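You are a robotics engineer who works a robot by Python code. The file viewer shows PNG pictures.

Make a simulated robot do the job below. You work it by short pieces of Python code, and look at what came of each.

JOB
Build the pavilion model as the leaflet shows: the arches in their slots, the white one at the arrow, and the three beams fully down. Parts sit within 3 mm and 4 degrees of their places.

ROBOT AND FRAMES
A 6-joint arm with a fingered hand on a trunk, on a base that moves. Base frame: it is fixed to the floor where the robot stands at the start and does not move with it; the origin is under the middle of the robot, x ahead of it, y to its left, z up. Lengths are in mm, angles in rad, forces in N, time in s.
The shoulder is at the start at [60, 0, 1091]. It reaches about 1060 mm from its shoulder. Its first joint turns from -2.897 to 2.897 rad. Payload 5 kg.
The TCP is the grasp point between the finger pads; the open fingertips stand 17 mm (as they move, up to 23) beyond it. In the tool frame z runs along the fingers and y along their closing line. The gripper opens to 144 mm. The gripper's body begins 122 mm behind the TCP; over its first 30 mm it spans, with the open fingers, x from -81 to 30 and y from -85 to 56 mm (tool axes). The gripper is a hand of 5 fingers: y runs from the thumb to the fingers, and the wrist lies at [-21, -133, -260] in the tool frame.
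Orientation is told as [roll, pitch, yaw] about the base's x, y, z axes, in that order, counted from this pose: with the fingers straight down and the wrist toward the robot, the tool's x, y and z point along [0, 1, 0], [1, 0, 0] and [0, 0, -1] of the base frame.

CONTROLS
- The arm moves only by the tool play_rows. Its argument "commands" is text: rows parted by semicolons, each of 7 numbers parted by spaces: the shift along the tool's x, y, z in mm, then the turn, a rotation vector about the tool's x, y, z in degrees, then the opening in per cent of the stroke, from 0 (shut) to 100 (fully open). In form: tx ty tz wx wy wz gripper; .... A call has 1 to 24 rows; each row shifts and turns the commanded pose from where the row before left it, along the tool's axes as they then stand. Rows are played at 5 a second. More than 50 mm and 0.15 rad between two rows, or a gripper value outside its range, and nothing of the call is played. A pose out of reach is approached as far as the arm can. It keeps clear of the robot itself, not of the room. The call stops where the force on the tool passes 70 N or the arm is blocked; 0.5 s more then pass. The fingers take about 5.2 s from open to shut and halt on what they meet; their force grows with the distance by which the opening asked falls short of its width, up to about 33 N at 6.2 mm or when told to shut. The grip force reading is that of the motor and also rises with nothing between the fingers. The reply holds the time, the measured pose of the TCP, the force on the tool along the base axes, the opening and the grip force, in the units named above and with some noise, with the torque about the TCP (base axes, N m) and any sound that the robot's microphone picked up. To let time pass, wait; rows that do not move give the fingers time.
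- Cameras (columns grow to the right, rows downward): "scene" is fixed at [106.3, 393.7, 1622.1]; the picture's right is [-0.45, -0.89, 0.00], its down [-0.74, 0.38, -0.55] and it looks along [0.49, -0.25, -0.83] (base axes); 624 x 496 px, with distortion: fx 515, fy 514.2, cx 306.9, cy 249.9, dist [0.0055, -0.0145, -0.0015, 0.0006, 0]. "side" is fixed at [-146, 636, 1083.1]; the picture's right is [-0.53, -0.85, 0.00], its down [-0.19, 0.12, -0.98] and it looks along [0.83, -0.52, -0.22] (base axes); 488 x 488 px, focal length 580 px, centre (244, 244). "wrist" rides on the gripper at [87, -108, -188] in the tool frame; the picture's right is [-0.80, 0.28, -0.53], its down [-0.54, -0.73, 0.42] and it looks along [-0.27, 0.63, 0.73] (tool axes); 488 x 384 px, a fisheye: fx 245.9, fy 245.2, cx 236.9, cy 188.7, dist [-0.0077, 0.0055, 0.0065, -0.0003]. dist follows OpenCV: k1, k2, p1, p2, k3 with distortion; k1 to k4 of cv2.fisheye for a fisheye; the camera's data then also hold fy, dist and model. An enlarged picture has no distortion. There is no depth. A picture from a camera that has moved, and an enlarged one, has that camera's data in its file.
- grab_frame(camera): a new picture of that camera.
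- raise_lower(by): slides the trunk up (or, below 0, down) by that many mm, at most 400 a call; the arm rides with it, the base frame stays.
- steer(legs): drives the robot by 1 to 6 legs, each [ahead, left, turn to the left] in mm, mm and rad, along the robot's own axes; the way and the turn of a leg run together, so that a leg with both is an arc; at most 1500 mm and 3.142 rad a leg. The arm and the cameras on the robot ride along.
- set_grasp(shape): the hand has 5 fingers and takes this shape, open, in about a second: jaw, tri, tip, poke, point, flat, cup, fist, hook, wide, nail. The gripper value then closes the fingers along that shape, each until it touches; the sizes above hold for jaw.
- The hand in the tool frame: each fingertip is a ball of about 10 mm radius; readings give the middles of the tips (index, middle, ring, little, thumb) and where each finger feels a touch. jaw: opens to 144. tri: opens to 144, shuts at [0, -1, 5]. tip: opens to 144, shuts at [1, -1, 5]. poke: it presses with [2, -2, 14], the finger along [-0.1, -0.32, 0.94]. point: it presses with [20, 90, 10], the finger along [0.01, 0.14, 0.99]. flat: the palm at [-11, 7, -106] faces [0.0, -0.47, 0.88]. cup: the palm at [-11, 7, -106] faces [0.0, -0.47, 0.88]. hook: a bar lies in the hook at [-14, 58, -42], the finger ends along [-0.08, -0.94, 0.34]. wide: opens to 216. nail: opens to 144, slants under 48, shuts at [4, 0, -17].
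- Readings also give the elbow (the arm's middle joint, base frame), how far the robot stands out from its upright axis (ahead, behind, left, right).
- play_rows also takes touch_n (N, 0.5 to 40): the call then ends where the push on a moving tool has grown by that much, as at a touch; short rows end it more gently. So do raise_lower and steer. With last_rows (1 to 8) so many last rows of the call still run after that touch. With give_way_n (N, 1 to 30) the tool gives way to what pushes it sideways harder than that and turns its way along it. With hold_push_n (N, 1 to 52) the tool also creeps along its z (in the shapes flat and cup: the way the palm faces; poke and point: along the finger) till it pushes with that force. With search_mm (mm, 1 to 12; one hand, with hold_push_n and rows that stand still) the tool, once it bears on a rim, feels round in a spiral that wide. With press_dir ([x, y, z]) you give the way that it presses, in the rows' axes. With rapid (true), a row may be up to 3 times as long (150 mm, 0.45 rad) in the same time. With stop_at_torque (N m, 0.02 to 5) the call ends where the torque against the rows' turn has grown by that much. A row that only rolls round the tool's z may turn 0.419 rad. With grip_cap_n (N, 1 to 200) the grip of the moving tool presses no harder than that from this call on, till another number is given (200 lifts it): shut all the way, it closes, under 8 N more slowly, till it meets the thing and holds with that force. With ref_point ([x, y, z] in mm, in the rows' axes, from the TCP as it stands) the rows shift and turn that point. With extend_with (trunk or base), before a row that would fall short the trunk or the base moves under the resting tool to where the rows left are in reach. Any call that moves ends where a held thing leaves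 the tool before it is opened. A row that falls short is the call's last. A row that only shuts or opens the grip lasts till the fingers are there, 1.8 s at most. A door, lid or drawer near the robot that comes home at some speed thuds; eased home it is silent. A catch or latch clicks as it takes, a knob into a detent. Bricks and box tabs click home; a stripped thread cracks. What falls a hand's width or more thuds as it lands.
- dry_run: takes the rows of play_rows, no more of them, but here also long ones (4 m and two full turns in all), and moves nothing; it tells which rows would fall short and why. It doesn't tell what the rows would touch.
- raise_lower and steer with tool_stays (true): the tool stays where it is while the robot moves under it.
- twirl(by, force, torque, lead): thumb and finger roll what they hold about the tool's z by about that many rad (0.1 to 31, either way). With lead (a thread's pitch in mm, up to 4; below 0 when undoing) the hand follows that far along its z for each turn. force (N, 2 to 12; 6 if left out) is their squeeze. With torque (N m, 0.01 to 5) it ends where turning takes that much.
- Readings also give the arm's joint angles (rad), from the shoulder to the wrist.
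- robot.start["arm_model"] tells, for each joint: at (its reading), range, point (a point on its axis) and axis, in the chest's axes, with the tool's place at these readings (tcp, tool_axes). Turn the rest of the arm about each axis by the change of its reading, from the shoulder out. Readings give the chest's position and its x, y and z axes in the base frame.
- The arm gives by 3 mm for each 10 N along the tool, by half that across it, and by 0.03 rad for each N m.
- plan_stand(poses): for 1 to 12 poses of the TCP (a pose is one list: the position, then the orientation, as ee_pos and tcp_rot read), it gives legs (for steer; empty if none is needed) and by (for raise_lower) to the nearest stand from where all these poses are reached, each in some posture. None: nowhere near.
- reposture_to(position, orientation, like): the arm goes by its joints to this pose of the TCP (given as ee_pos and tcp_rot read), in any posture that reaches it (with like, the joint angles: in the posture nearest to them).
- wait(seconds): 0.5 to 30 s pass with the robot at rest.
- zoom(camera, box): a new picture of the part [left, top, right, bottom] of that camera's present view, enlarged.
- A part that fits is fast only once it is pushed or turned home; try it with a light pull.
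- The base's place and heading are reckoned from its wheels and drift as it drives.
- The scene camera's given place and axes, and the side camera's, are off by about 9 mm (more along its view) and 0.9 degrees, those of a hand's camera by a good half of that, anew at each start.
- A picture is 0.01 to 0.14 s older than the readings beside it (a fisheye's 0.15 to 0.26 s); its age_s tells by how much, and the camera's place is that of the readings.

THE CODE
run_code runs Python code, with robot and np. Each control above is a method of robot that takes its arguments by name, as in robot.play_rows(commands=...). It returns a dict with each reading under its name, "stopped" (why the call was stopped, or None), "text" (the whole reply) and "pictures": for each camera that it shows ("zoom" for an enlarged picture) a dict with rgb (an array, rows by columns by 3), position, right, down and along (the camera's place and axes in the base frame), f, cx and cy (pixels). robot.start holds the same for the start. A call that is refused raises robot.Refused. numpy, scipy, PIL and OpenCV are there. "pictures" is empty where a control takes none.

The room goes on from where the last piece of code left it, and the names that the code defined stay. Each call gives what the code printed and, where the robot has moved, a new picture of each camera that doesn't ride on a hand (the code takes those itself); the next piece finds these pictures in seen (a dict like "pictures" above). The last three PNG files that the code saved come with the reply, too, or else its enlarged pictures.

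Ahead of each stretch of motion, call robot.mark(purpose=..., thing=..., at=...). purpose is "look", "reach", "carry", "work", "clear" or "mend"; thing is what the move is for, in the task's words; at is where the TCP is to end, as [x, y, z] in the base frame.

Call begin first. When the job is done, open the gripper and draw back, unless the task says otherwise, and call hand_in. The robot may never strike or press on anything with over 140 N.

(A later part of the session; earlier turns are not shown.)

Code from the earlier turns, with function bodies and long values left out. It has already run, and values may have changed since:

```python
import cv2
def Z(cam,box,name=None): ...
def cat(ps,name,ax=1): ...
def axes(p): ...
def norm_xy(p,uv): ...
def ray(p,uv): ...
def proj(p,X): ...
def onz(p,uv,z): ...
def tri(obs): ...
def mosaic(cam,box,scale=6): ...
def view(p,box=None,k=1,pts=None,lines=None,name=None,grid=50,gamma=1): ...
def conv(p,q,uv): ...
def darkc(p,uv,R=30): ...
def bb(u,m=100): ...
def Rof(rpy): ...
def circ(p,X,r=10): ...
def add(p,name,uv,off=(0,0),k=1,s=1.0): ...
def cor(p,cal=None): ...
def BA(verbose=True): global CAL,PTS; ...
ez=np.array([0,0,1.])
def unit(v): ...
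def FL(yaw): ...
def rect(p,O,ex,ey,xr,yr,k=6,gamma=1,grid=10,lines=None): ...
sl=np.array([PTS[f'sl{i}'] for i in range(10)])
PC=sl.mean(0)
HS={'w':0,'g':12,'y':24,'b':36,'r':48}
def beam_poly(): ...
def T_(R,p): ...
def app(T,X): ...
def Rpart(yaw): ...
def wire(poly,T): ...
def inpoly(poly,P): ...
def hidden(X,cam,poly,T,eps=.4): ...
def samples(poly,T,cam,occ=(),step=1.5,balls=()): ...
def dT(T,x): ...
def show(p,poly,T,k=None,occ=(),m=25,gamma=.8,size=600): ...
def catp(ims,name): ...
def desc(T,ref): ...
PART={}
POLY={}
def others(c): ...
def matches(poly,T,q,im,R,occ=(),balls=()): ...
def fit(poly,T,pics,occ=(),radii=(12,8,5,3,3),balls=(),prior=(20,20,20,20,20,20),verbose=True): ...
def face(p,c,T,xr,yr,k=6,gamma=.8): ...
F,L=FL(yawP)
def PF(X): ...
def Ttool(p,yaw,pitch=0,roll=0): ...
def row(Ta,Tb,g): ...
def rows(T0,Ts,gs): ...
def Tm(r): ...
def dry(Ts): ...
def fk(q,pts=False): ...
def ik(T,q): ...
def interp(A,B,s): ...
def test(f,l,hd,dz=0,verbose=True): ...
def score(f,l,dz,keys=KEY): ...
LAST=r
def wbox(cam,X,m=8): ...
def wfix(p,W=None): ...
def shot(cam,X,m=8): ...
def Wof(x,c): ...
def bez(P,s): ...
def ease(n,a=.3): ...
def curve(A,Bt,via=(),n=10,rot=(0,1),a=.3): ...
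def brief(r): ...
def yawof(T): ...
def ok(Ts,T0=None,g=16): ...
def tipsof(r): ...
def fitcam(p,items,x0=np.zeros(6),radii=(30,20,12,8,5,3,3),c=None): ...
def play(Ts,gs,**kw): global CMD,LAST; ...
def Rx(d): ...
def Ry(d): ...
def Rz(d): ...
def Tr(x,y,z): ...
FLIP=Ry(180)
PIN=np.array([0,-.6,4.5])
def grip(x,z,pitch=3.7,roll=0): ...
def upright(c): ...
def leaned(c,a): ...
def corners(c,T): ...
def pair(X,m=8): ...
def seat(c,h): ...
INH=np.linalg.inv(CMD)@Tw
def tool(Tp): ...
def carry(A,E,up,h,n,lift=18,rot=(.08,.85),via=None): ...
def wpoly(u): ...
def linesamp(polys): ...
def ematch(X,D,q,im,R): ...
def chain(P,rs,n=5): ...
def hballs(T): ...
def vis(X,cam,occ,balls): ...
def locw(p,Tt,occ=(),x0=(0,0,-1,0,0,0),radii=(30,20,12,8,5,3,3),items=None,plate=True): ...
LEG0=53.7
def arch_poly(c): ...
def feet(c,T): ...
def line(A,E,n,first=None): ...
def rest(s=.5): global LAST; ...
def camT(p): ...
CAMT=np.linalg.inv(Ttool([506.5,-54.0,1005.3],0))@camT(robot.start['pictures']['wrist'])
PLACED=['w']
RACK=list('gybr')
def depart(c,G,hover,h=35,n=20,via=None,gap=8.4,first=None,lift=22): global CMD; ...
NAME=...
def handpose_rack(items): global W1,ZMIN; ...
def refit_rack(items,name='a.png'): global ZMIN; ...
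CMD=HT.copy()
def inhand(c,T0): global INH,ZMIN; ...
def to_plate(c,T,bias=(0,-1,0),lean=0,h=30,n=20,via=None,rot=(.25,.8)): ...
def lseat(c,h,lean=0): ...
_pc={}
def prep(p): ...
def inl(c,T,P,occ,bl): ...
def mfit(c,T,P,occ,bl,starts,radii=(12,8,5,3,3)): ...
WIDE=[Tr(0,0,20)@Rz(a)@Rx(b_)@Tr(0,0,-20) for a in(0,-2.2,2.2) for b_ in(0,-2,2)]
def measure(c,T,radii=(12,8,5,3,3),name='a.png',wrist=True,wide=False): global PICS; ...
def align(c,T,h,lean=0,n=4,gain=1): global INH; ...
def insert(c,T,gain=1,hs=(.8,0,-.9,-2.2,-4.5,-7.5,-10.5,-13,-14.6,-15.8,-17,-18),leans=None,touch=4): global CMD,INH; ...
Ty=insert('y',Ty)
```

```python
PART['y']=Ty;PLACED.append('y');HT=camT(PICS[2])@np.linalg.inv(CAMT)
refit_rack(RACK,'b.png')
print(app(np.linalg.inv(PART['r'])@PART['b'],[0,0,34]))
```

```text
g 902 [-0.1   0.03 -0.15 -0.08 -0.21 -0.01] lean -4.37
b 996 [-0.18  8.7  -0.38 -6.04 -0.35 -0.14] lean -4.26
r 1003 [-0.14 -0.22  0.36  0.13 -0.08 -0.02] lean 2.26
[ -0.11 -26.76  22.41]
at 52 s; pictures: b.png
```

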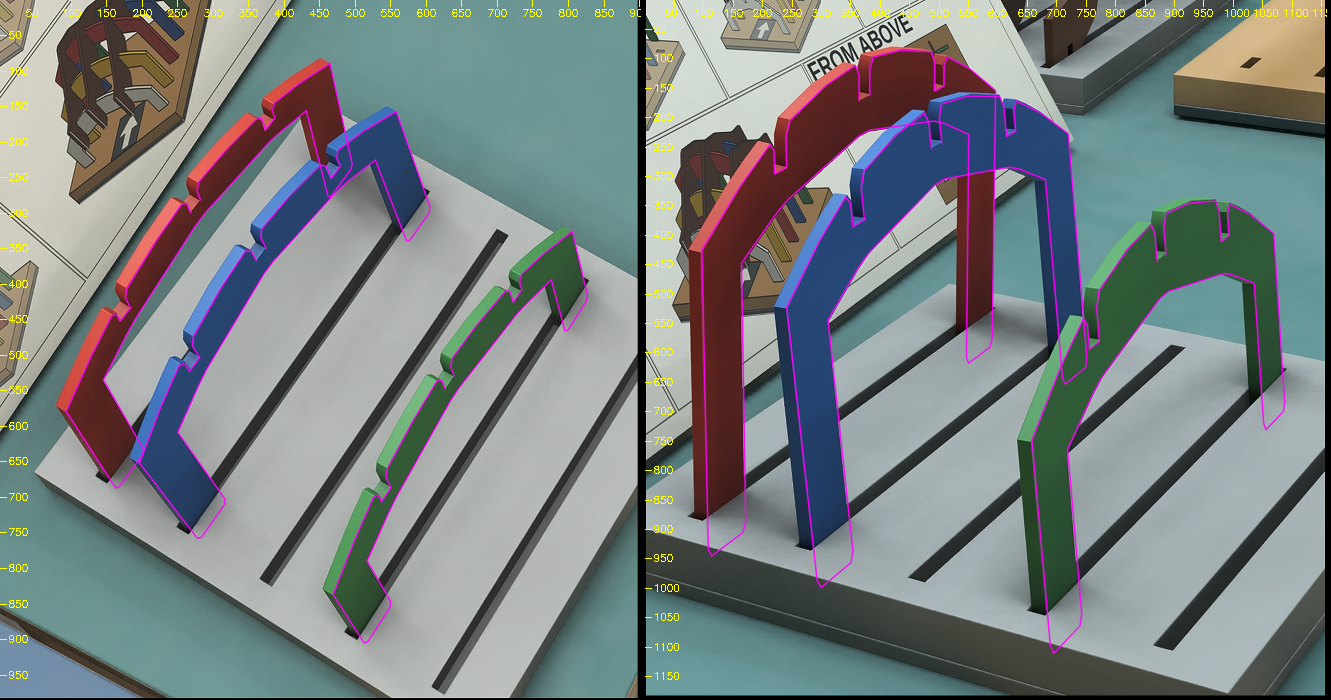

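```python
CMD=HT.copy()
Ar=leaned('r',0.2);Gr=Ar@grip(0,26.5,3)
depart('r',Gr,26,h=42,n=19)
HT=handpose_rack(RACK);print(desc(HT,CMD));print(desc(Gr@Tr(*PIN)@FLIP,PART['r']))
```

```text
{'stopped': None, 't': 53.6, 'ee_pos': [667.5, -22.3, 855.6], 'tcp_rot': [-0.021, -0.056, 0.633], 'wrist_force': [0.6, 0.1, -0.1], 'mean force': [0.27, -0.15, 0.47], 'wrist_torque': [0.0, 0.03, -0.02], 'gripper_width': 10.9, 'gripper_force': 0.0, 'fingertips': [[12.6, 15.8, 6.2], [-12.8, 16.4, 5.3], [-35.4, -9.9, -82.6], [-52.1, -12.0, -88.6], [0.3, -18.1, 4.7]], 'joint angles': [-0.309, -0.068, 0.0, 2.178, 0.396, 0.457, -0.853], "joints allow a turn about the tool's z of": [0.0, -1.745], 'chest position': [127.2, -243.1, 931.0]}
meas-cmd [ 2.77  1.09  1.11 -0.   -0.11 -0.  ]
[[-39.0, 1.0, 858.0], [-39.0, 1.0, 864.0], [-39.0, 1.0, 876.0], [-38.0, 3.0, 895.0], [-33.0, 26.0, 909.0], [-24.0, 59.0, 916.0], [-14.0, 99.0, 921.0], [-3.0, 143.0, 924.0], [9.0, 189.0, 926.0], [21.0, 237.0, 927.0], [33.0, 283.0, 927.0], [44.0, 327.0, 927.0], [54.0, 367.0, 925.0], [63.0, 401.0, 923.0], [70.0, 428.0, 919.0], [74.0, 447.0, 915.0], [77.0, 457.0, 910.0], [78.0, 461.0, 906.0], [78.0, 461.0, 905.0]]
{'stopped': None, 't': 57.9, 'ee_pos': [474.9, 411.5, 907.3], 'tcp_rot': [0.002, -0.054, 0.59], 'wrist_force': [0.0, 0.4, 0.5], 'wrist_torque': [-0.03, 0.0, 0.0], 'gripper_width': 10.9, 'gripper_force': 0.1, 'fingertips': [[12.6, 15.8, 6.2], [-12.8, 16.4, 5.3], [-34.8, -10.4, -79.4], [-51.5, -12.1, -87.4], [0.3, -18.1, 4.7]], 'joint angles': [-1.257, 0.405, 0.0, 1.457, -0.84, 0.916, 0.752], "joints allow a turn about the tool's z of": [1.222, -2.094], 'chest position': [128.0, -240.6, 931.4]}
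meas-cmd [ 0.04  0.41 -4.61 -0.    0.13  0.33]
rest [475.4, 411.2, 906.1] [0.002, -0.054, 0.59] [-0.28, 0.18, -0.35] [0.4, 0.5, 0.4] [-0.02, 0.01, 0.02]
cam fit [ 1.21  2.38 -1.41 -4.85 -0.9  -4.23] 1572 0.61
[ 1.75  1.35 -0.46  0.19  0.02  0.18]
[-0.66  4.62 26.42  0.94 -0.3   0.01]
at 58 s; pictures: scene, side, a.png
```

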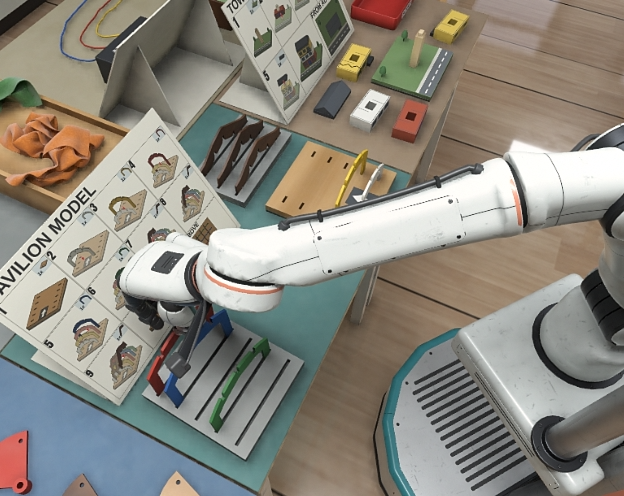

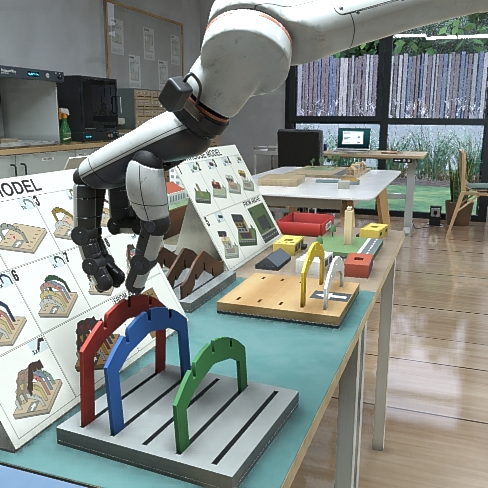

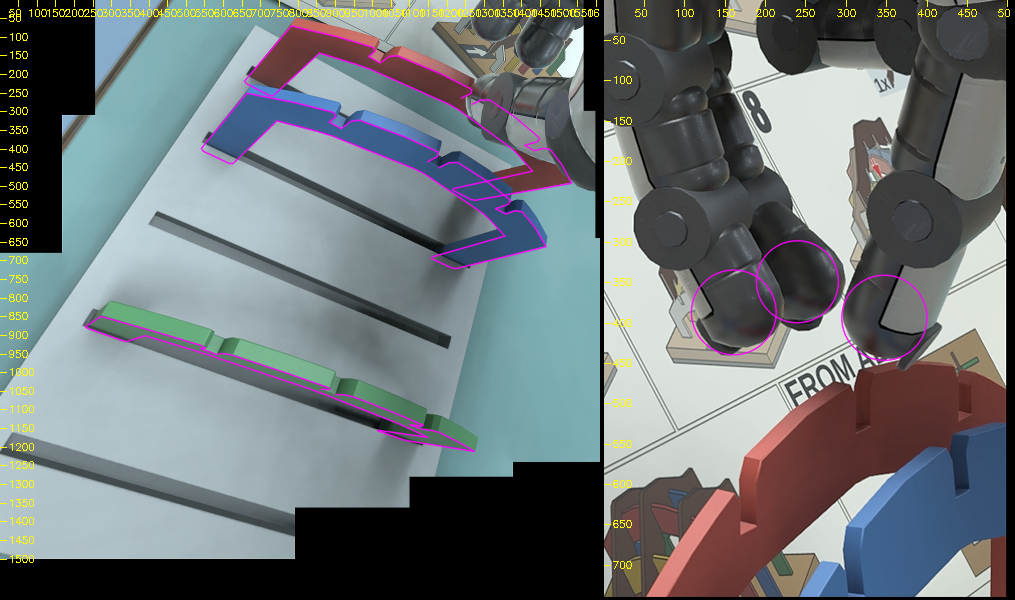

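```python
CMD=HT.copy()
P1=Gr[:3,3]+ez*10-FL(.59)[0]*1.8
r=play(curve(CMD,Gr,[P1+ez*6,P1],n=6,rot=(0,.6)),8.4)
r=play([CMD.copy()],0)
Tr_=inhand('r',Ar)
```

```text
{'stopped': None, 't': 59.8, 'ee_pos': [474.5, 408.7, 880.5], 'tcp_rot': [0.002, -0.055, 0.597], 'wrist_force': [0.5, -0.2, -0.9], 'wrist_torque': [-0.03, 0.02, 0.0], 'gripper_width': 10.9, 'gripper_force': 0.0, 'fingertips': [[12.6, 15.8, 6.2], [-12.8, 16.4, 5.3], [-34.8, -10.4, -79.4], [-51.5, -12.1, -87.4], [0.3, -18.1, 4.7]], 'joint angles': [-1.255, 0.415, 0.0, 1.508, -0.85, 0.852, 0.808], "joints allow a turn about the tool's z of": [1.222, -0.524], 'chest position': [128.0, -240.5, 931.4]}
meas-cmd [ 0.14 -0.8  -0.99  0.14  0.04 -0.22]
{'stopped': None, 't': 60.7, 'ee_pos': [475.0, 408.2, 880.0], 'tcp_rot': [0.002, -0.055, 0.597], 'wrist_force': [0.2, 0.0, 0.1], 'mean force': [0.11, -0.1, 0.13], 'wrist_torque': [0.03, 0.02, 0.02], 'gripper_width': 3.8, 'gripper_force': 20.5, 'fingertips': [[11.7, 10.3, 5.5], [-12.6, 10.3, 5.0], [-34.5, -10.0, -82.2], [-51.3, -11.4, -89.7], [0.0, -11.0, 4.0]], 'touch': [[12.2, 2.0, 4.7], [-12.3, 1.8, 4.2], None, None, [-0.2, -3.2, 4.0]], 'joint angles': [-1.253, 0.415, 0.0, 1.51, -0.852, 0.85, 0.81], "joints allow a turn about the tool's z of": [1.222, -0.524], 'chest position': [128.0, -240.5, 931.3]}
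meas-cmd [-0.7   0.1   0.51 -0.    0.    0.  ]
fit [('scene', 346, 0.4), ('side', 495, 0.83)]
held [ 0.63 -1.27  0.83  0.68  0.79  0.16]
at 61 s; pictures: scene, side, b.png
```

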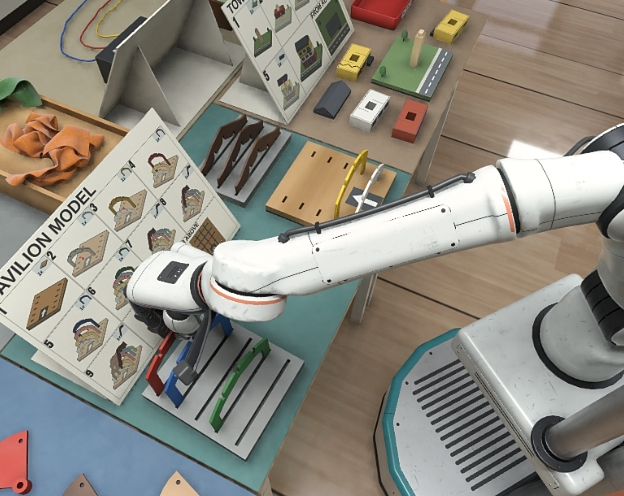

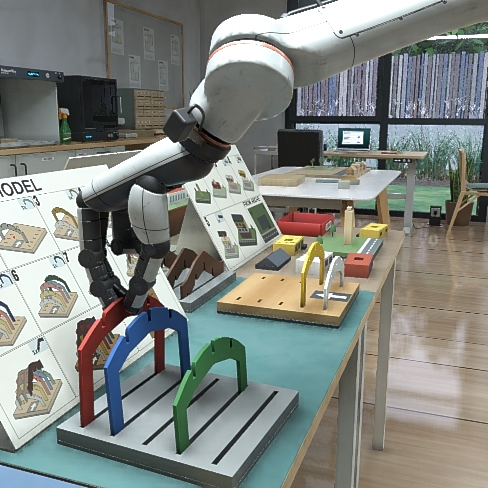

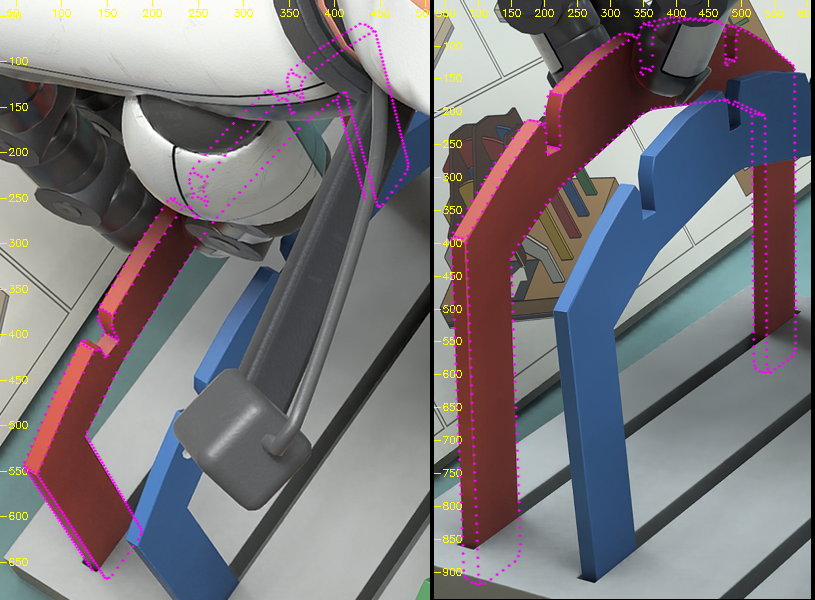

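```python
Tr_=leaned('r',.5)@Ry(.35);INH=np.linalg.inv(CMD)@Tr_
def PW(f,l,z): return PC*[1,1,0]+f*F+l*L+ez*z
Tr_=to_plate('r',Tr_,bias=(-.5,0,0),via=[PW(62,200,925)])
```

```text
[[84.0, 543.0, 747.0, 72.0, 380.0, 746.0], [84.0, 543.0, 762.0, 72.0, 379.0, 761.0], [82.0, 518.0, 787.0, 70.0, 355.0, 786.0], [74.0, 452.0, 792.0, 63.0, 288.0, 791.0], [61.0, 369.0, 793.0, 53.0, 205.0, 792.0], [45.0, 280.0, 792.0, 41.0, 116.0, 792.0], [28.0, 198.0, 790.0, 27.0, 34.0, 790.0], [13.0, 132.0, 785.0, 13.0, -32.0, 785.0], [3.0, 94.0, 778.0, 3.0, -70.0, 778.0], [0.0, 83.0, 769.0, 0.0, -81.0, 769.0]]
{'stopped': None, 't': 65.9, 'ee_pos': [699.9, 0.3, 899.5], 'tcp_rot': [-0.003, -0.048, 0.671], 'wrist_force': [0.6, -0.5, 0.3], 'wrist_torque': [0.02, 0.0, 0.01], 'gripper_width': 2.7, 'gripper_force': 19.9, 'fingertips': [[12.0, 9.6, 4.7], [-13.2, 10.1, 5.6], [-35.2, -5.6, -93.3], [-53.1, -7.6, -101.2], [0.0, -11.0, 4.0]], 'touch': [[12.6, 1.7, 5.5], [-13.1, 2.0, 3.6], None, None, [-0.4, -2.7, 3.7]], 'joint angles': [-0.318, 0.005, 0.0, 1.983, 0.286, 0.616, -0.82], "joints allow a turn about the tool's z of": [0.0, -1.745], 'chest position': [128.4, -243.8, 931.1]}
meas-cmd [ 0.66  0.25  1.86 -0.09  0.07 -0.1 ]
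rest [699.9, 0.3, 899.6] [-0.003, -0.048, 0.671] [0.27, -0.22, -0.12] [-0.4, 0.7, -0.3] [-0.02, 0.0, 0.02]
scores [1139, 1135, 595, 484, 1143, 488, 737, 1141, 691]
cam fit [ 0.33 -0.14 -1.25 -0.27  0.6  -2.59] 1460 0.24
fit [('scene', 612, 0.27), ('side', 611, 0.47), ('wrist', 480, 0.85)]
pose [ 1.47 -0.04  2.63 -0.89 -0.15  0.16] feet [ 1.74 -1.83  2.45  1.74 -1.42  2.83]
at 66 s; pictures: scene, side, a.png
```

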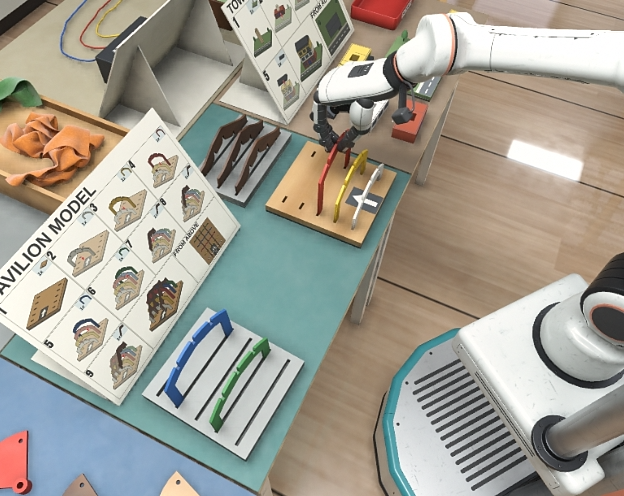

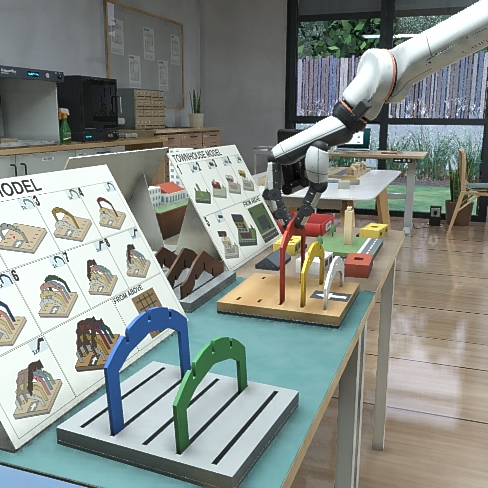

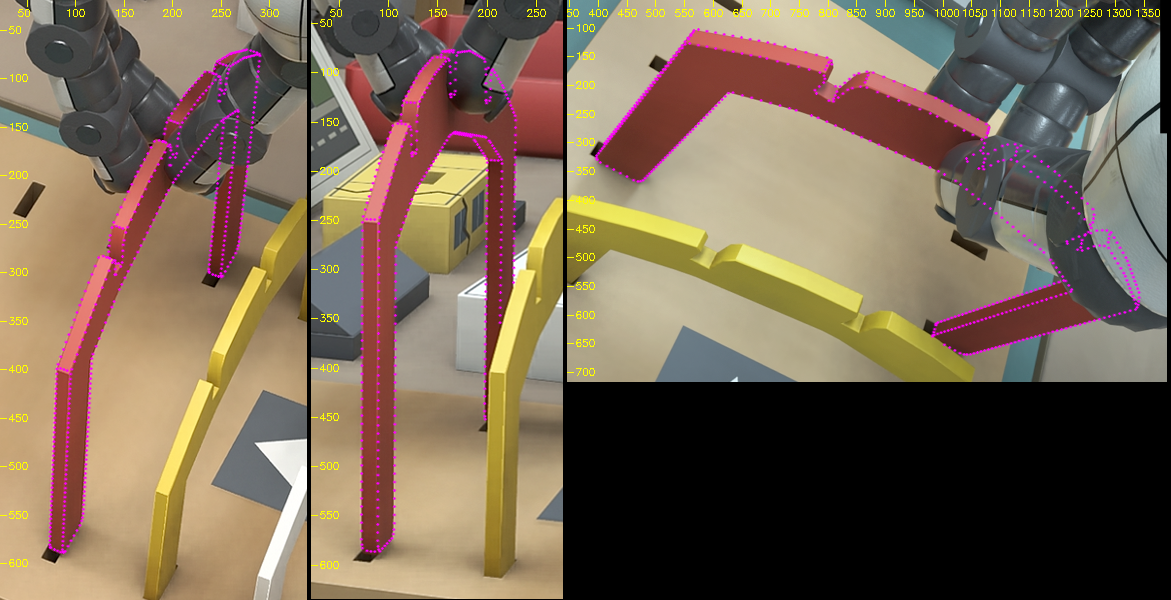

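```python
def lseat(c,h,lean=0):
    z=LEG0+HS[c]+min(h,0)/2;return seat(c,h)@Tr(-.2,-.1,-z)@Rx(lean)@Ry(.25)@Tr(0,0,z)
Tr_=align('r',Tr_,1.5,n=3,gain=.9)
f_=feet('r',Tr_)
if np.abs(f_[[1,4]]).max()<1 and abs(f_[0])<1.5: Tr_=insert('r',Tr_)
```

```text
{'stopped': None, 't': 67.3, 'ee_pos': [698.7, 0.5, 899.2], 'tcp_rot': [0.006, -0.065, 0.662], 'wrist_force': [1.0, -0.3, -1.1], 'wrist_torque': [0.01, 0.02, -0.01], 'gripper_width': 2.7, 'gripper_force': 20.0, 'fingertips': [[12.0, 9.6, 4.7], [-13.2, 10.1, 5.6], [-35.2, -5.6, -93.3], [-53.1, -7.6, -101.2], [0.0, -11.0, 4.0]], 'touch': [[12.1, 1.7, 5.0], [-13.2, 1.9, 5.1], None, None, [-0.5, -3.1, 4.2]], 'joint angles': [-0.314, -0.003, 0.0, 2.004, 0.326, 0.592, -0.838], "joints allow a turn about the tool's z of": [0.0, -1.745], 'chest position': [128.4, -243.8, 931.1]}
meas-cmd [ 0.01 -0.26 -0.72 -0.17  0.13  0.35]
rest [698.6, 0.6, 899.4] [0.006, -0.065, 0.662] [-0.11, 0.39, -0.62] [-0.5, 0.0, 0.1] [0.01, 0.02, 0.04]
scores [1155]
cam fit [ 0.55  1.63 -1.06  1.5  -0.1  -3.77] 1470 0.26
fit [('scene', 617, 0.23), ('side', 610, 0.4), ('wrist', 457, 0.88)]
pose [ 0.14 -0.07  0.95 -0.03  0.45 -0.36] feet [-0.65  0.35  1.52 -0.65 -0.58  0.38]
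{'stopped': "stopped in row 12: the force on the tool changed by as much as was asked; the commanded pose now lies on the row's line, as far along as the tool got", 't': 70.8, 'ee_pos': [697.5, -0.9, 882.1], 'tcp_rot': [0.006, -0.062, 0.669], 'wrist_force': [-0.5, -0.9, 1.8], 'wrist_torque': [0.03, -0.01, -0.07], 'gripper_width': 0.8, 'gripper_force': 19.7, 'fingertips': [[13.6, 8.3, 5.5], [-13.3, 9.1, 4.6], [-35.2, -5.6, -93.3], [-53.1, -7.6, -101.2], [-0.1, -10.7, 3.8]], 'touch': [[13.3, 2.2, 5.7], [-13.1, 1.9, 4.7], None, None, [0.1, -3.4, 3.9]], 'joint angles': [-0.311, 0.014, 0.0, 2.025, 0.379, 0.557, -0.883], "joints allow a turn about the tool's z of": [0.0, -1.745], 'chest position': [128.4, -243.8, 931.0], 'stopped in row 12': "the force on the tool changed by as much as was asked; the commanded pose now lies on the row's line, as far along as the tool got"}
meas-cmd [-0.66 -1.69 -1.77  0.21  0.2  -0.02]
CMD reset
rest [697.6, -0.9, 882.1] [0.006, -0.062, 0.669] [0.45, 0.16, 0.23] [-0.5, -1.3, 0.3] [-0.02, -0.05, -0.07]
scores [1026]
cam fit [ 0.41  0.09 -1.16  0.62 -0.19 -5.44] 1466 0.26
fit [('scene', 529, 0.21), ('side', 542, 0.39), ('wrist', 384, 0.94)]
pose [  0.22  -0.86 -15.22   0.41   0.5    0.13] feet [ -0.66  -0.31 -14.58  -0.67   0.03 -15.85]
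at 71 s; pictures: scene, side, a.png
```

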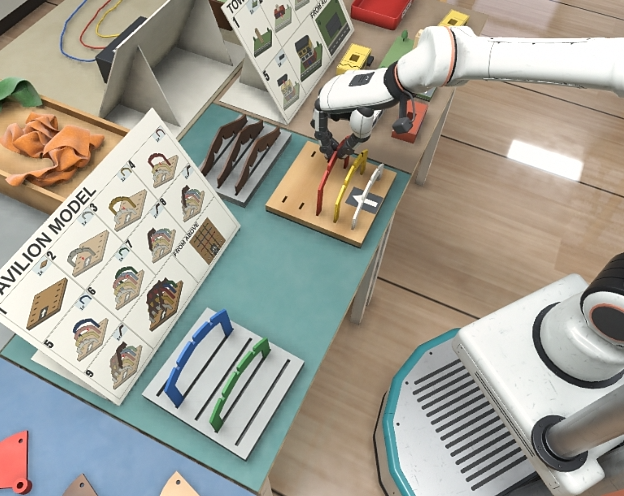

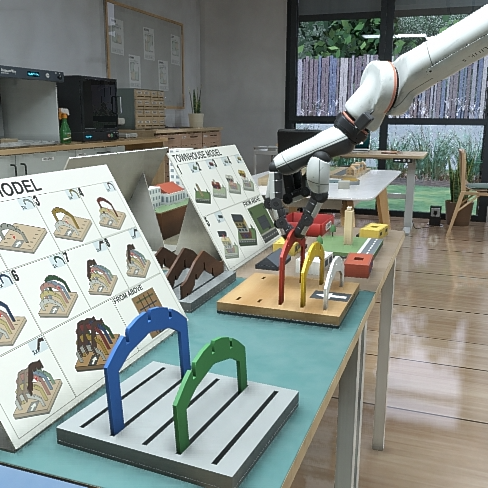

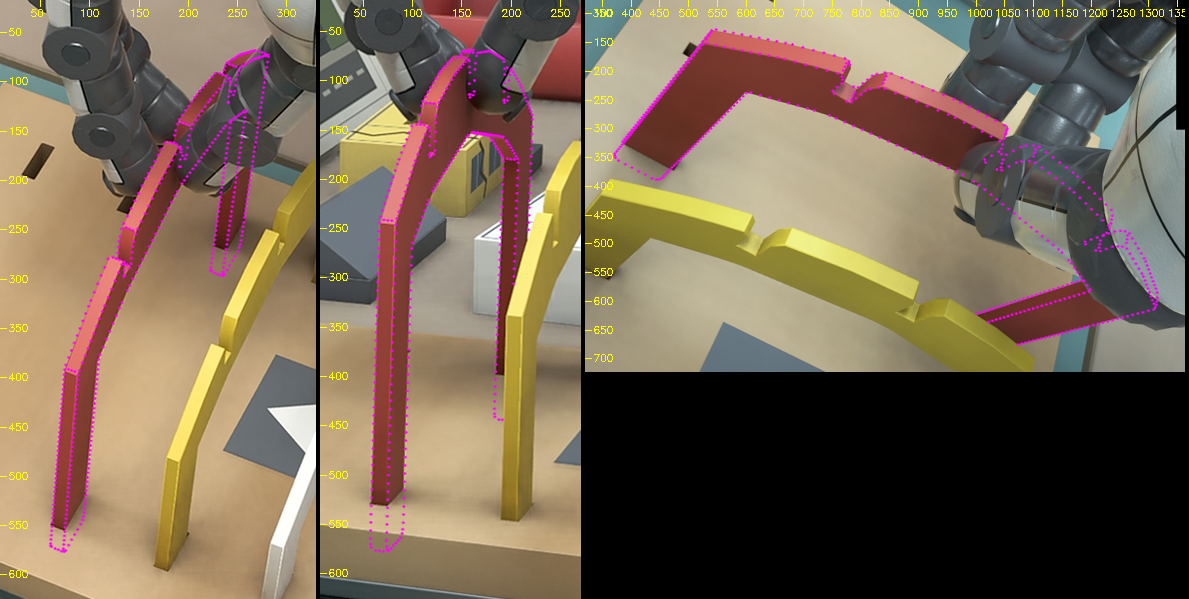

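```python
PART['r']=Tr_;PLACED.append('r');CMD=camT(PICS[2])@np.linalg.inv(CAMT)
Ab=leaned('b',-3.6);Gb=Ab@grip(0,27.5,3)
depart('b',Gb,26,h=20,n=18)
HT=handpose_rack(RACK);d=desc(HT,CMD);print(d);print(desc(Gb@Tr(*PIN)@FLIP,PART['b']))
def refit_placed(items=None,name='c.png'):
    items=items or [k for k in PLACED if k in HS]
    P=pair(np.concatenate([corners(c,PART[c]) for c in items]),10)
    for c in items:
        occ=[(POLY[k],PART[k]) for k in PLACED if k!=c];z=LEG0+HS[c]-8
        PART[c]=mfit(c,PART[c],P,occ,hballs(CMD),[Tr(0,0,-z)@Rx(a)@Tr(0,0,z) for a in(0,-2,2)]);print(c,desc(PART[c],seat(c,0)),feet(c,PART[c]))
    catp([view(p,None,600/max(p['rgb'].shape),lines=[proj(cor(p),wire(POLY[c],PART[c])[0]) for c in items]) for p in P],name)
refit_placed()
```

```text
{'stopped': None, 't': 72.8, 'ee_pos': [697.5, -0.9, 882.0], 'tcp_rot': [0.003, -0.062, 0.668], 'wrist_force': [-0.9, 0.0, -0.3], 'mean force': [0.03, -0.06, 0.28], 'wrist_torque': [-0.01, -0.02, 0.04], 'gripper_width': 11.9, 'gripper_force': 0.1, 'fingertips': [[13.1, 15.9, 5.9], [-12.9, 15.2, 6.2], [-34.3, -8.3, -83.0], [-52.1, -10.9, -89.8], [-0.1, -17.2, 4.9]], 'joint angles': [-0.311, 0.014, 0.0, 2.025, 0.38, 0.559, -0.887], "joints allow a turn about the tool's z of": [0.0, -1.745], 'chest position': [128.5, -243.8, 931.1]}
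meas-cmd [ 0.06 -0.08  0.1  -0.   -0.18  0.06]
[[0.0, 1.0, 884.0], [0.0, 1.0, 890.0], [0.0, 1.0, 903.0], [1.0, 14.0, 916.0], [4.0, 43.0, 918.0], [8.0, 81.0, 919.0], [12.0, 124.0, 919.0], [17.0, 170.0, 917.0], [21.0, 219.0, 916.0], [26.0, 267.0, 914.0], [31.0, 314.0, 911.0], [35.0, 356.0, 908.0], [39.0, 394.0, 905.0], [41.0, 423.0, 902.0], [43.0, 444.0, 899.0], [45.0, 457.0, 897.0], [45.0, 462.0, 894.0], [45.0, 463.0, 893.0]]
{'stopped': None, 't': 77.4, 'ee_pos': [446.1, 390.3, 891.5], 'tcp_rot': [0.0, 0.012, 0.6], 'wrist_force': [-0.6, -0.4, 0.6], 'wrist_torque': [-0.03, 0.01, 0.0], 'gripper_width': 12.0, 'gripper_force': 0.0, 'fingertips': [[13.1, 15.9, 5.9], [-12.9, 15.2, 6.2], [-34.5, -10.0, -78.3], [-51.1, -10.8, -88.0], [0.6, -17.6, 4.6]], 'joint angles': [-1.274, 0.367, 0.0, 1.527, -0.791, 0.937, 0.724], "joints allow a turn about the tool's z of": [1.222, -2.269], 'chest position': [128.6, -242.1, 930.7]}
meas-cmd [ 0.71 -1.43  0.07 -0.04  0.13 -0.49]
rest [446.1, 390.3, 891.6] [0.0, 0.012, 0.6] [0.23, 0.02, -0.02] [0.9, -0.4, 0.0] [0.02, -0.01, 0.0]
cam fit [ 1.18  3.96 -0.39 -7.91 -1.68 -5.48] 948 0.49
[ 1.29 -1.25  1.34  0.02 -0.42 -0.45]
[-0.31 -1.36 27.49  3.66 -0.15 -0.01]
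scores [857, 856, 851]
w [ -0.05  -0.09 -15.07  -0.17   0.5    0.09] [ -0.51  -0.36 -14.43  -0.52  -0.14 -15.71]
scores [1100, 1098, 1101]
y [ -0.21   0.04 -14.91  -0.12   0.43  -0.01] [ -0.79  -0.11 -14.36  -0.79  -0.14 -15.45]
scores [1237, 354, 1237]
r [  0.12  -2.81 -15.17   1.63   0.45   0.06] [ -0.69   0.01 -14.55  -0.69   0.17 -15.71]
at 78 s; pictures: scene, side, a.png, c.png
```

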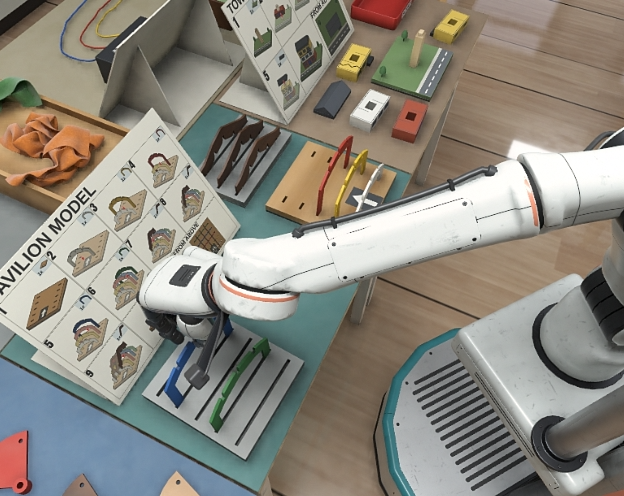

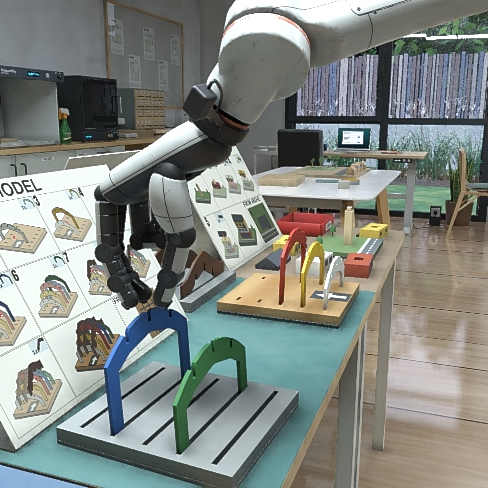

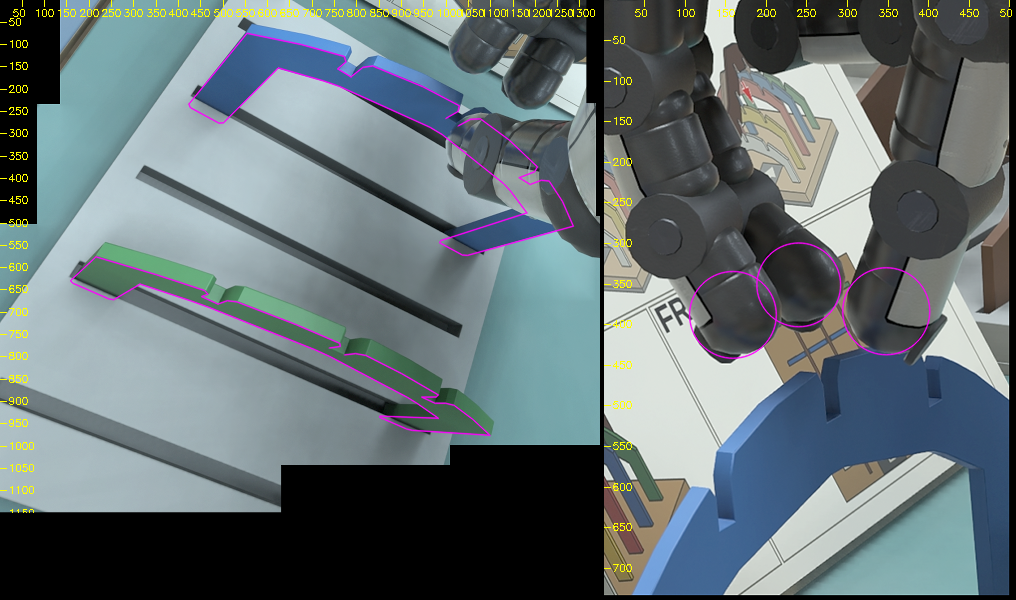

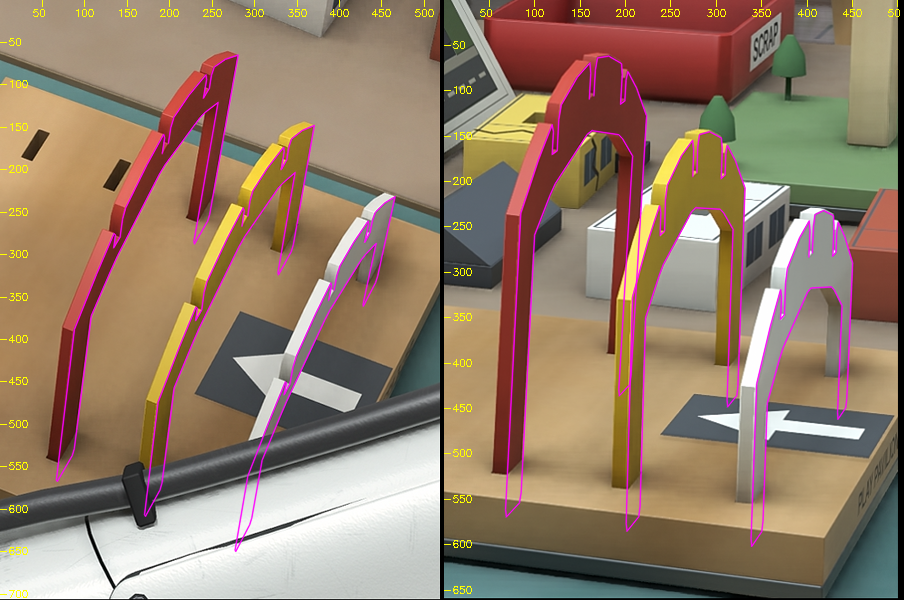

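```python
CMD=HT.copy()
r=play(curve(CMD,Gb,[Gb[:3,3]+ez*16,Gb[:3,3]+ez*10],n=6,rot=(0,.6)),8.4)
r=play([CMD.copy()],0)
Tb=inhand('b',Ab)
assert sum(t is not None for t in r['touch'])==3
Tb=leaned('b',desc(Tb,upright('b'))[3])@Ry(.3);INH=np.linalg.inv(CMD)@Tb
Tb=to_plate('b',Tb,bias=(-1,0,.7),lean=-.6,rot=(.15,.8))
```

```text
{'stopped': None, 't': 79.4, 'ee_pos': [448.9, 391.1, 867.3], 'tcp_rot': [-0.002, 0.013, 0.59], 'wrist_force': [0.0, 0.4, 0.0], 'wrist_torque': [-0.01, 0.01, -0.01], 'gripper_width': 12.0, 'gripper_force': 0.0, 'fingertips': [[13.1, 15.9, 5.9], [-12.9, 15.2, 6.2], [-34.5, -10.0, -78.3], [-51.1, -10.8, -88.0], [0.6, -17.6, 4.6]], 'joint angles': [-1.272, 0.387, 0.0, 1.559, -0.808, 0.89, 0.785], "joints allow a turn about the tool's z of": [1.396, -2.269], 'chest position': [128.6, -242.1, 930.7]}
meas-cmd [ 0.21  1.53 -0.4   0.07 -0.53  0.12]
{'stopped': None, 't': 80.7, 'ee_pos': [448.9, 391.3, 867.5], 'tcp_rot': [0.0, 0.012, 0.59], 'wrist_force': [0.8, 0.3, 0.4], 'mean force': [0.04, -0.27, 0.07], 'wrist_torque': [0.01, -0.01, -0.04], 'gripper_width': 0.1, 'gripper_force': 20.2, 'fingertips': [[12.4, 7.9, 5.8], [-13.1, 9.6, 5.3], [-35.3, -10.2, -86.1], [-51.5, -10.4, -93.7], [-0.2, -11.7, 3.7]], 'touch': [[11.6, 1.0, 6.1], [-13.0, 1.8, 5.1], None, None, [-1.8, -4.1, 4.6]], 'joint angles': [-1.274, 0.387, 0.0, 1.559, -0.81, 0.888, 0.787], "joints allow a turn about the tool's z of": [1.396, -2.269], 'chest position': [128.7, -242.1, 930.7]}
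meas-cmd [ 0.17  0.11 -0.2  -0.06  0.11  0.  ]
fit [('scene', 327, 0.51), ('side', 512, 0.97)]
held [ 0.6  -1.01  0.43  0.77 -0.15  0.13]
[[44.0, 546.0, 747.0, 31.0, 382.0, 746.0], [44.0, 546.0, 762.0, 32.0, 382.0, 761.0], [45.0, 520.0, 786.0, 33.0, 357.0, 785.0], [45.0, 455.0, 791.0, 34.0, 291.0, 790.0], [44.0, 372.0, 793.0, 36.0, 208.0, 792.0], [42.0, 284.0, 791.0, 38.0, 120.0, 791.0], [41.0, 201.0, 788.0, 40.0, 38.0, 787.0], [40.0, 136.0, 783.0, 40.0, -28.0, 782.0], [40.0, 96.0, 777.0, 40.0, -68.0, 776.0], [40.0, 83.0, 770.0, 40.0, -81.0, 769.0]]
{'stopped': None, 't': 85.6, 'ee_pos': [731.8, 24.3, 888.8], 'tcp_rot': [0.0, -0.03, 0.664], 'wrist_force': [-0.8, -0.5, 0.0], 'wrist_torque': [0.01, -0.01, 0.02], 'gripper_width': 0.5, 'gripper_force': 20.3, 'fingertips': [[12.7, 8.4, 4.5], [-13.1, 9.6, 5.3], [-36.0, -6.8, -92.6], [-53.4, -8.0, -99.8], [-0.2, -11.7, 3.7]], 'touch': [[12.3, 0.9, 4.4], [-12.4, 2.5, 5.2], None, None, [-1.0, -4.4, 4.1]], 'joint angles': [-0.351, 0.126, 0.0, 1.866, 0.229, 0.614, -0.74], "joints allow a turn about the tool's z of": [0.0, -1.745], 'chest position': [127.7, -242.2, 931.1]}
meas-cmd [-1.28 -1.43  2.19 -0.18  0.04  0.01]
rest [731.9, 24.4, 888.9] [0.0, -0.03, 0.664] [-0.01, -0.13, -0.57] [-0.3, 0.3, -0.8] [0.0, 0.01, 0.01]
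scores [384, 932, 299, 380, 377, 335, 932, 930, 479]
cam fit [ 1.17  0.94  0.45  0.45 -2.9  -2.91] 2139 0.39
fit [('scene', 499, 0.3), ('side', 498, 0.43), ('wrist', 387, 0.73)]
pose [ 0.5  -1.15  3.71 -1.2   0.51  1.23] feet [-0.26 -4.6   4.4  -0.3  -1.48  3.07]
at 86 s; pictures: scene, side, b.png, a.png
```

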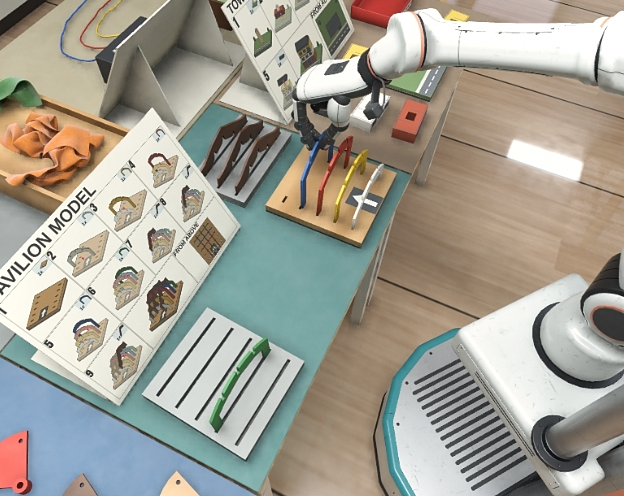

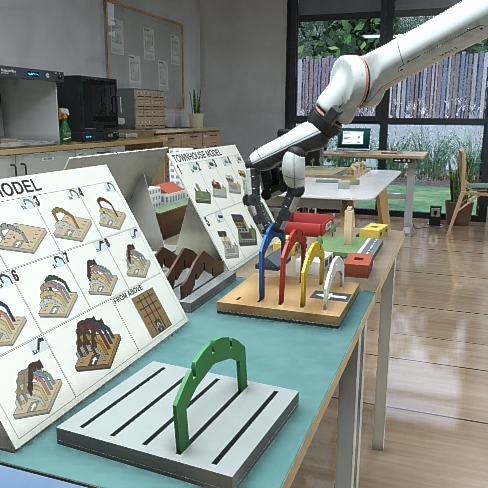

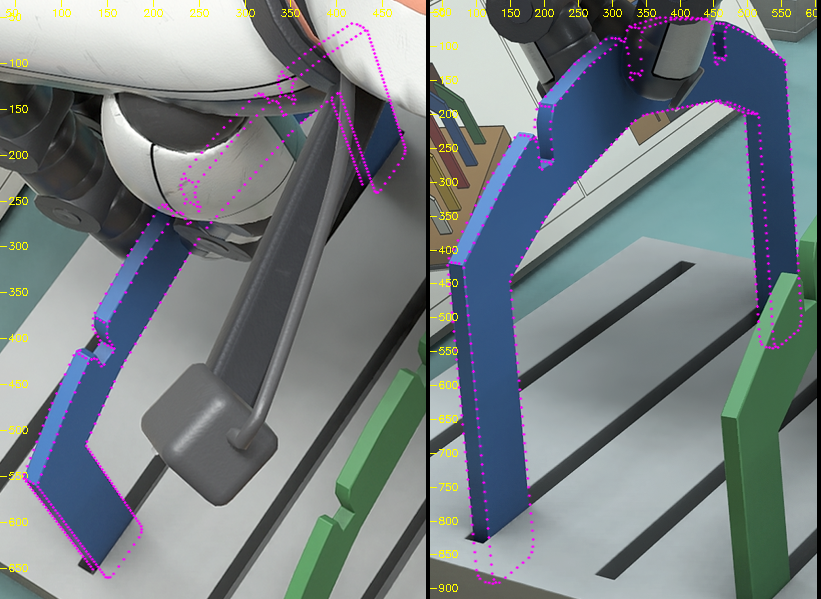

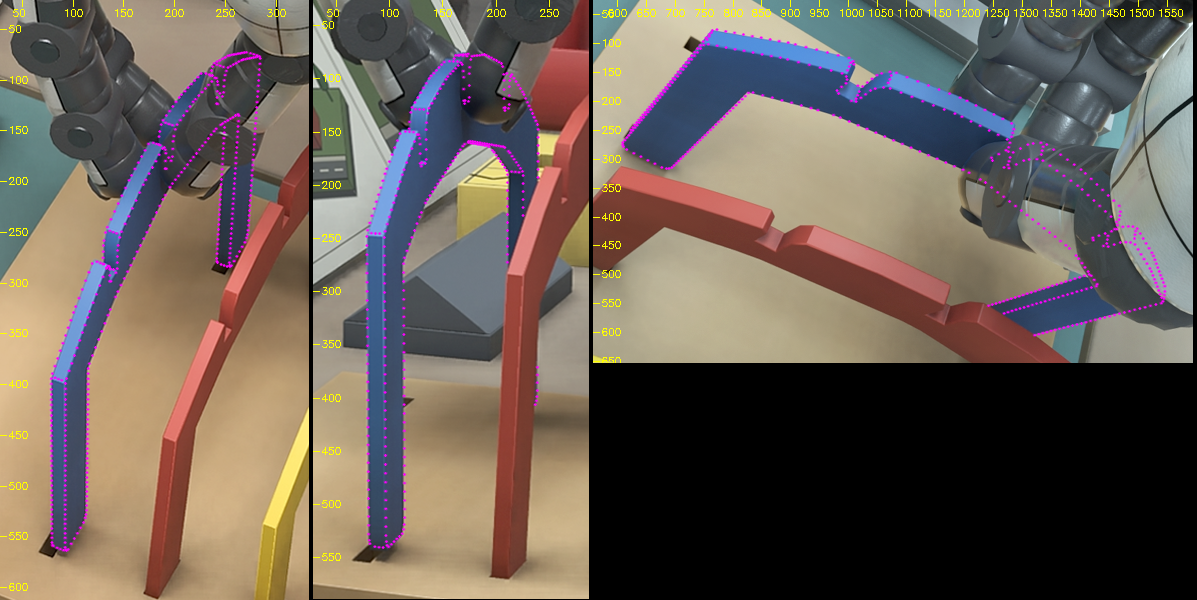

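```python
Tb=align('b',Tb,1.5,n=3,gain=.9)
f_=feet('b',Tb)
if np.abs(f_[[1,4]]).max()<1.1 and abs(f_[0])<1.6: Tb=insert('b',Tb)
```

```text
{'stopped': None, 't': 87.0, 'ee_pos': [732.3, 26.0, 888.0], 'tcp_rot': [-0.002, -0.047, 0.646], 'wrist_force': [-0.5, -0.6, 0.6], 'wrist_torque': [-0.02, 0.02, -0.03], 'gripper_width': 0.6, 'gripper_force': 20.1, 'fingertips': [[11.9, 8.2, 4.3], [-13.1, 9.6, 5.3], [-36.2, -5.6, -93.9], [-52.9, -7.5, -101.1], [-0.2, -11.7, 3.7]], 'touch': [[12.7, 1.3, 5.5], [-13.4, 2.4, 4.9], None, None, [-1.1, -3.8, 4.5]], 'joint angles': [-0.354, 0.117, 0.0, 1.887, 0.243, 0.576, -0.719], "joints allow a turn about the tool's z of": [0.0, -1.745], 'chest position': [127.6, -242.3, 931.1]}
meas-cmd [ 0.69  1.   -1.2   0.1   0.11 -0.07]
rest [732.3, 25.9, 887.7] [-0.004, -0.047, 0.646] [-0.36, 0.19, -0.67] [-0.1, 0.6, -0.4] [-0.01, 0.01, -0.04]
scores [936]
cam fit [ 0.06  1.3  -0.44  1.59 -0.97 -3.87] 2164 0.38
fit [('scene', 513, 0.29), ('side', 494, 0.45), ('wrist', 379, 0.67)]
pose [-0.1  -0.26  2.49 -0.23  0.49  0.23] feet [-0.87 -0.91  3.12 -0.87 -0.33  1.87]
{'stopped': "stopped in row 12: the force on the tool changed by as much as was asked; the commanded pose now lies on the row's line, as far along as the tool got", 't': 90.7, 'ee_pos': [731.2, 25.8, 869.8], 'tcp_rot': [0.003, -0.054, 0.639], 'wrist_force': [-0.4, -0.7, 1.0], 'wrist_torque': [0.04, 0.05, 0.0], 'gripper_width': 0.2, 'gripper_force': 20.0, 'fingertips': [[12.5, 8.6, 5.8], [-13.1, 9.6, 5.3], [-36.2, -5.6, -93.9], [-52.9, -7.5, -101.1], [-1.5, -11.8, 3.8]], 'touch': [[11.7, 1.0, 4.5], [-13.4, 2.0, 5.4], None, None, [-1.5, -2.9, 2.9]], 'joint angles': [-0.353, 0.131, 0.0, 1.916, 0.298, 0.52, -0.742], "joints allow a turn about the tool's z of": [0.0, -1.745], 'chest position':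 [127.6, -242.3, 931.0], 'stopped in row 12': "the force on the tool changed by as much as was asked; the commanded pose now lies on the row's line, as far along as the tool got"}
meas-cmd [ 0.67 -0.84 -2.63 -0.17  0.63  0.18]
CMD reset
rest [731.2, 25.8, 869.8] [0.003, -0.054, 0.639] [-0.18, -0.23, 1.21] [-0.4, -0.4, 1.3] [0.06, 0.06, -0.02]
scores [819]
cam fit [ 0.99  0.52 -1.23 -0.01 -1.75 -3.63] 2042 0.41
fit [('scene', 446, 0.25), ('side', 419, 0.42), ('wrist', 321, 0.79)]
pose [  0.59   0.29 -15.27  -0.32   0.44  -0.05] feet [ -0.09  -0.14 -14.71  -0.1   -0.28 -15.82]
at 91 s; pictures: scene, side, a.png
```

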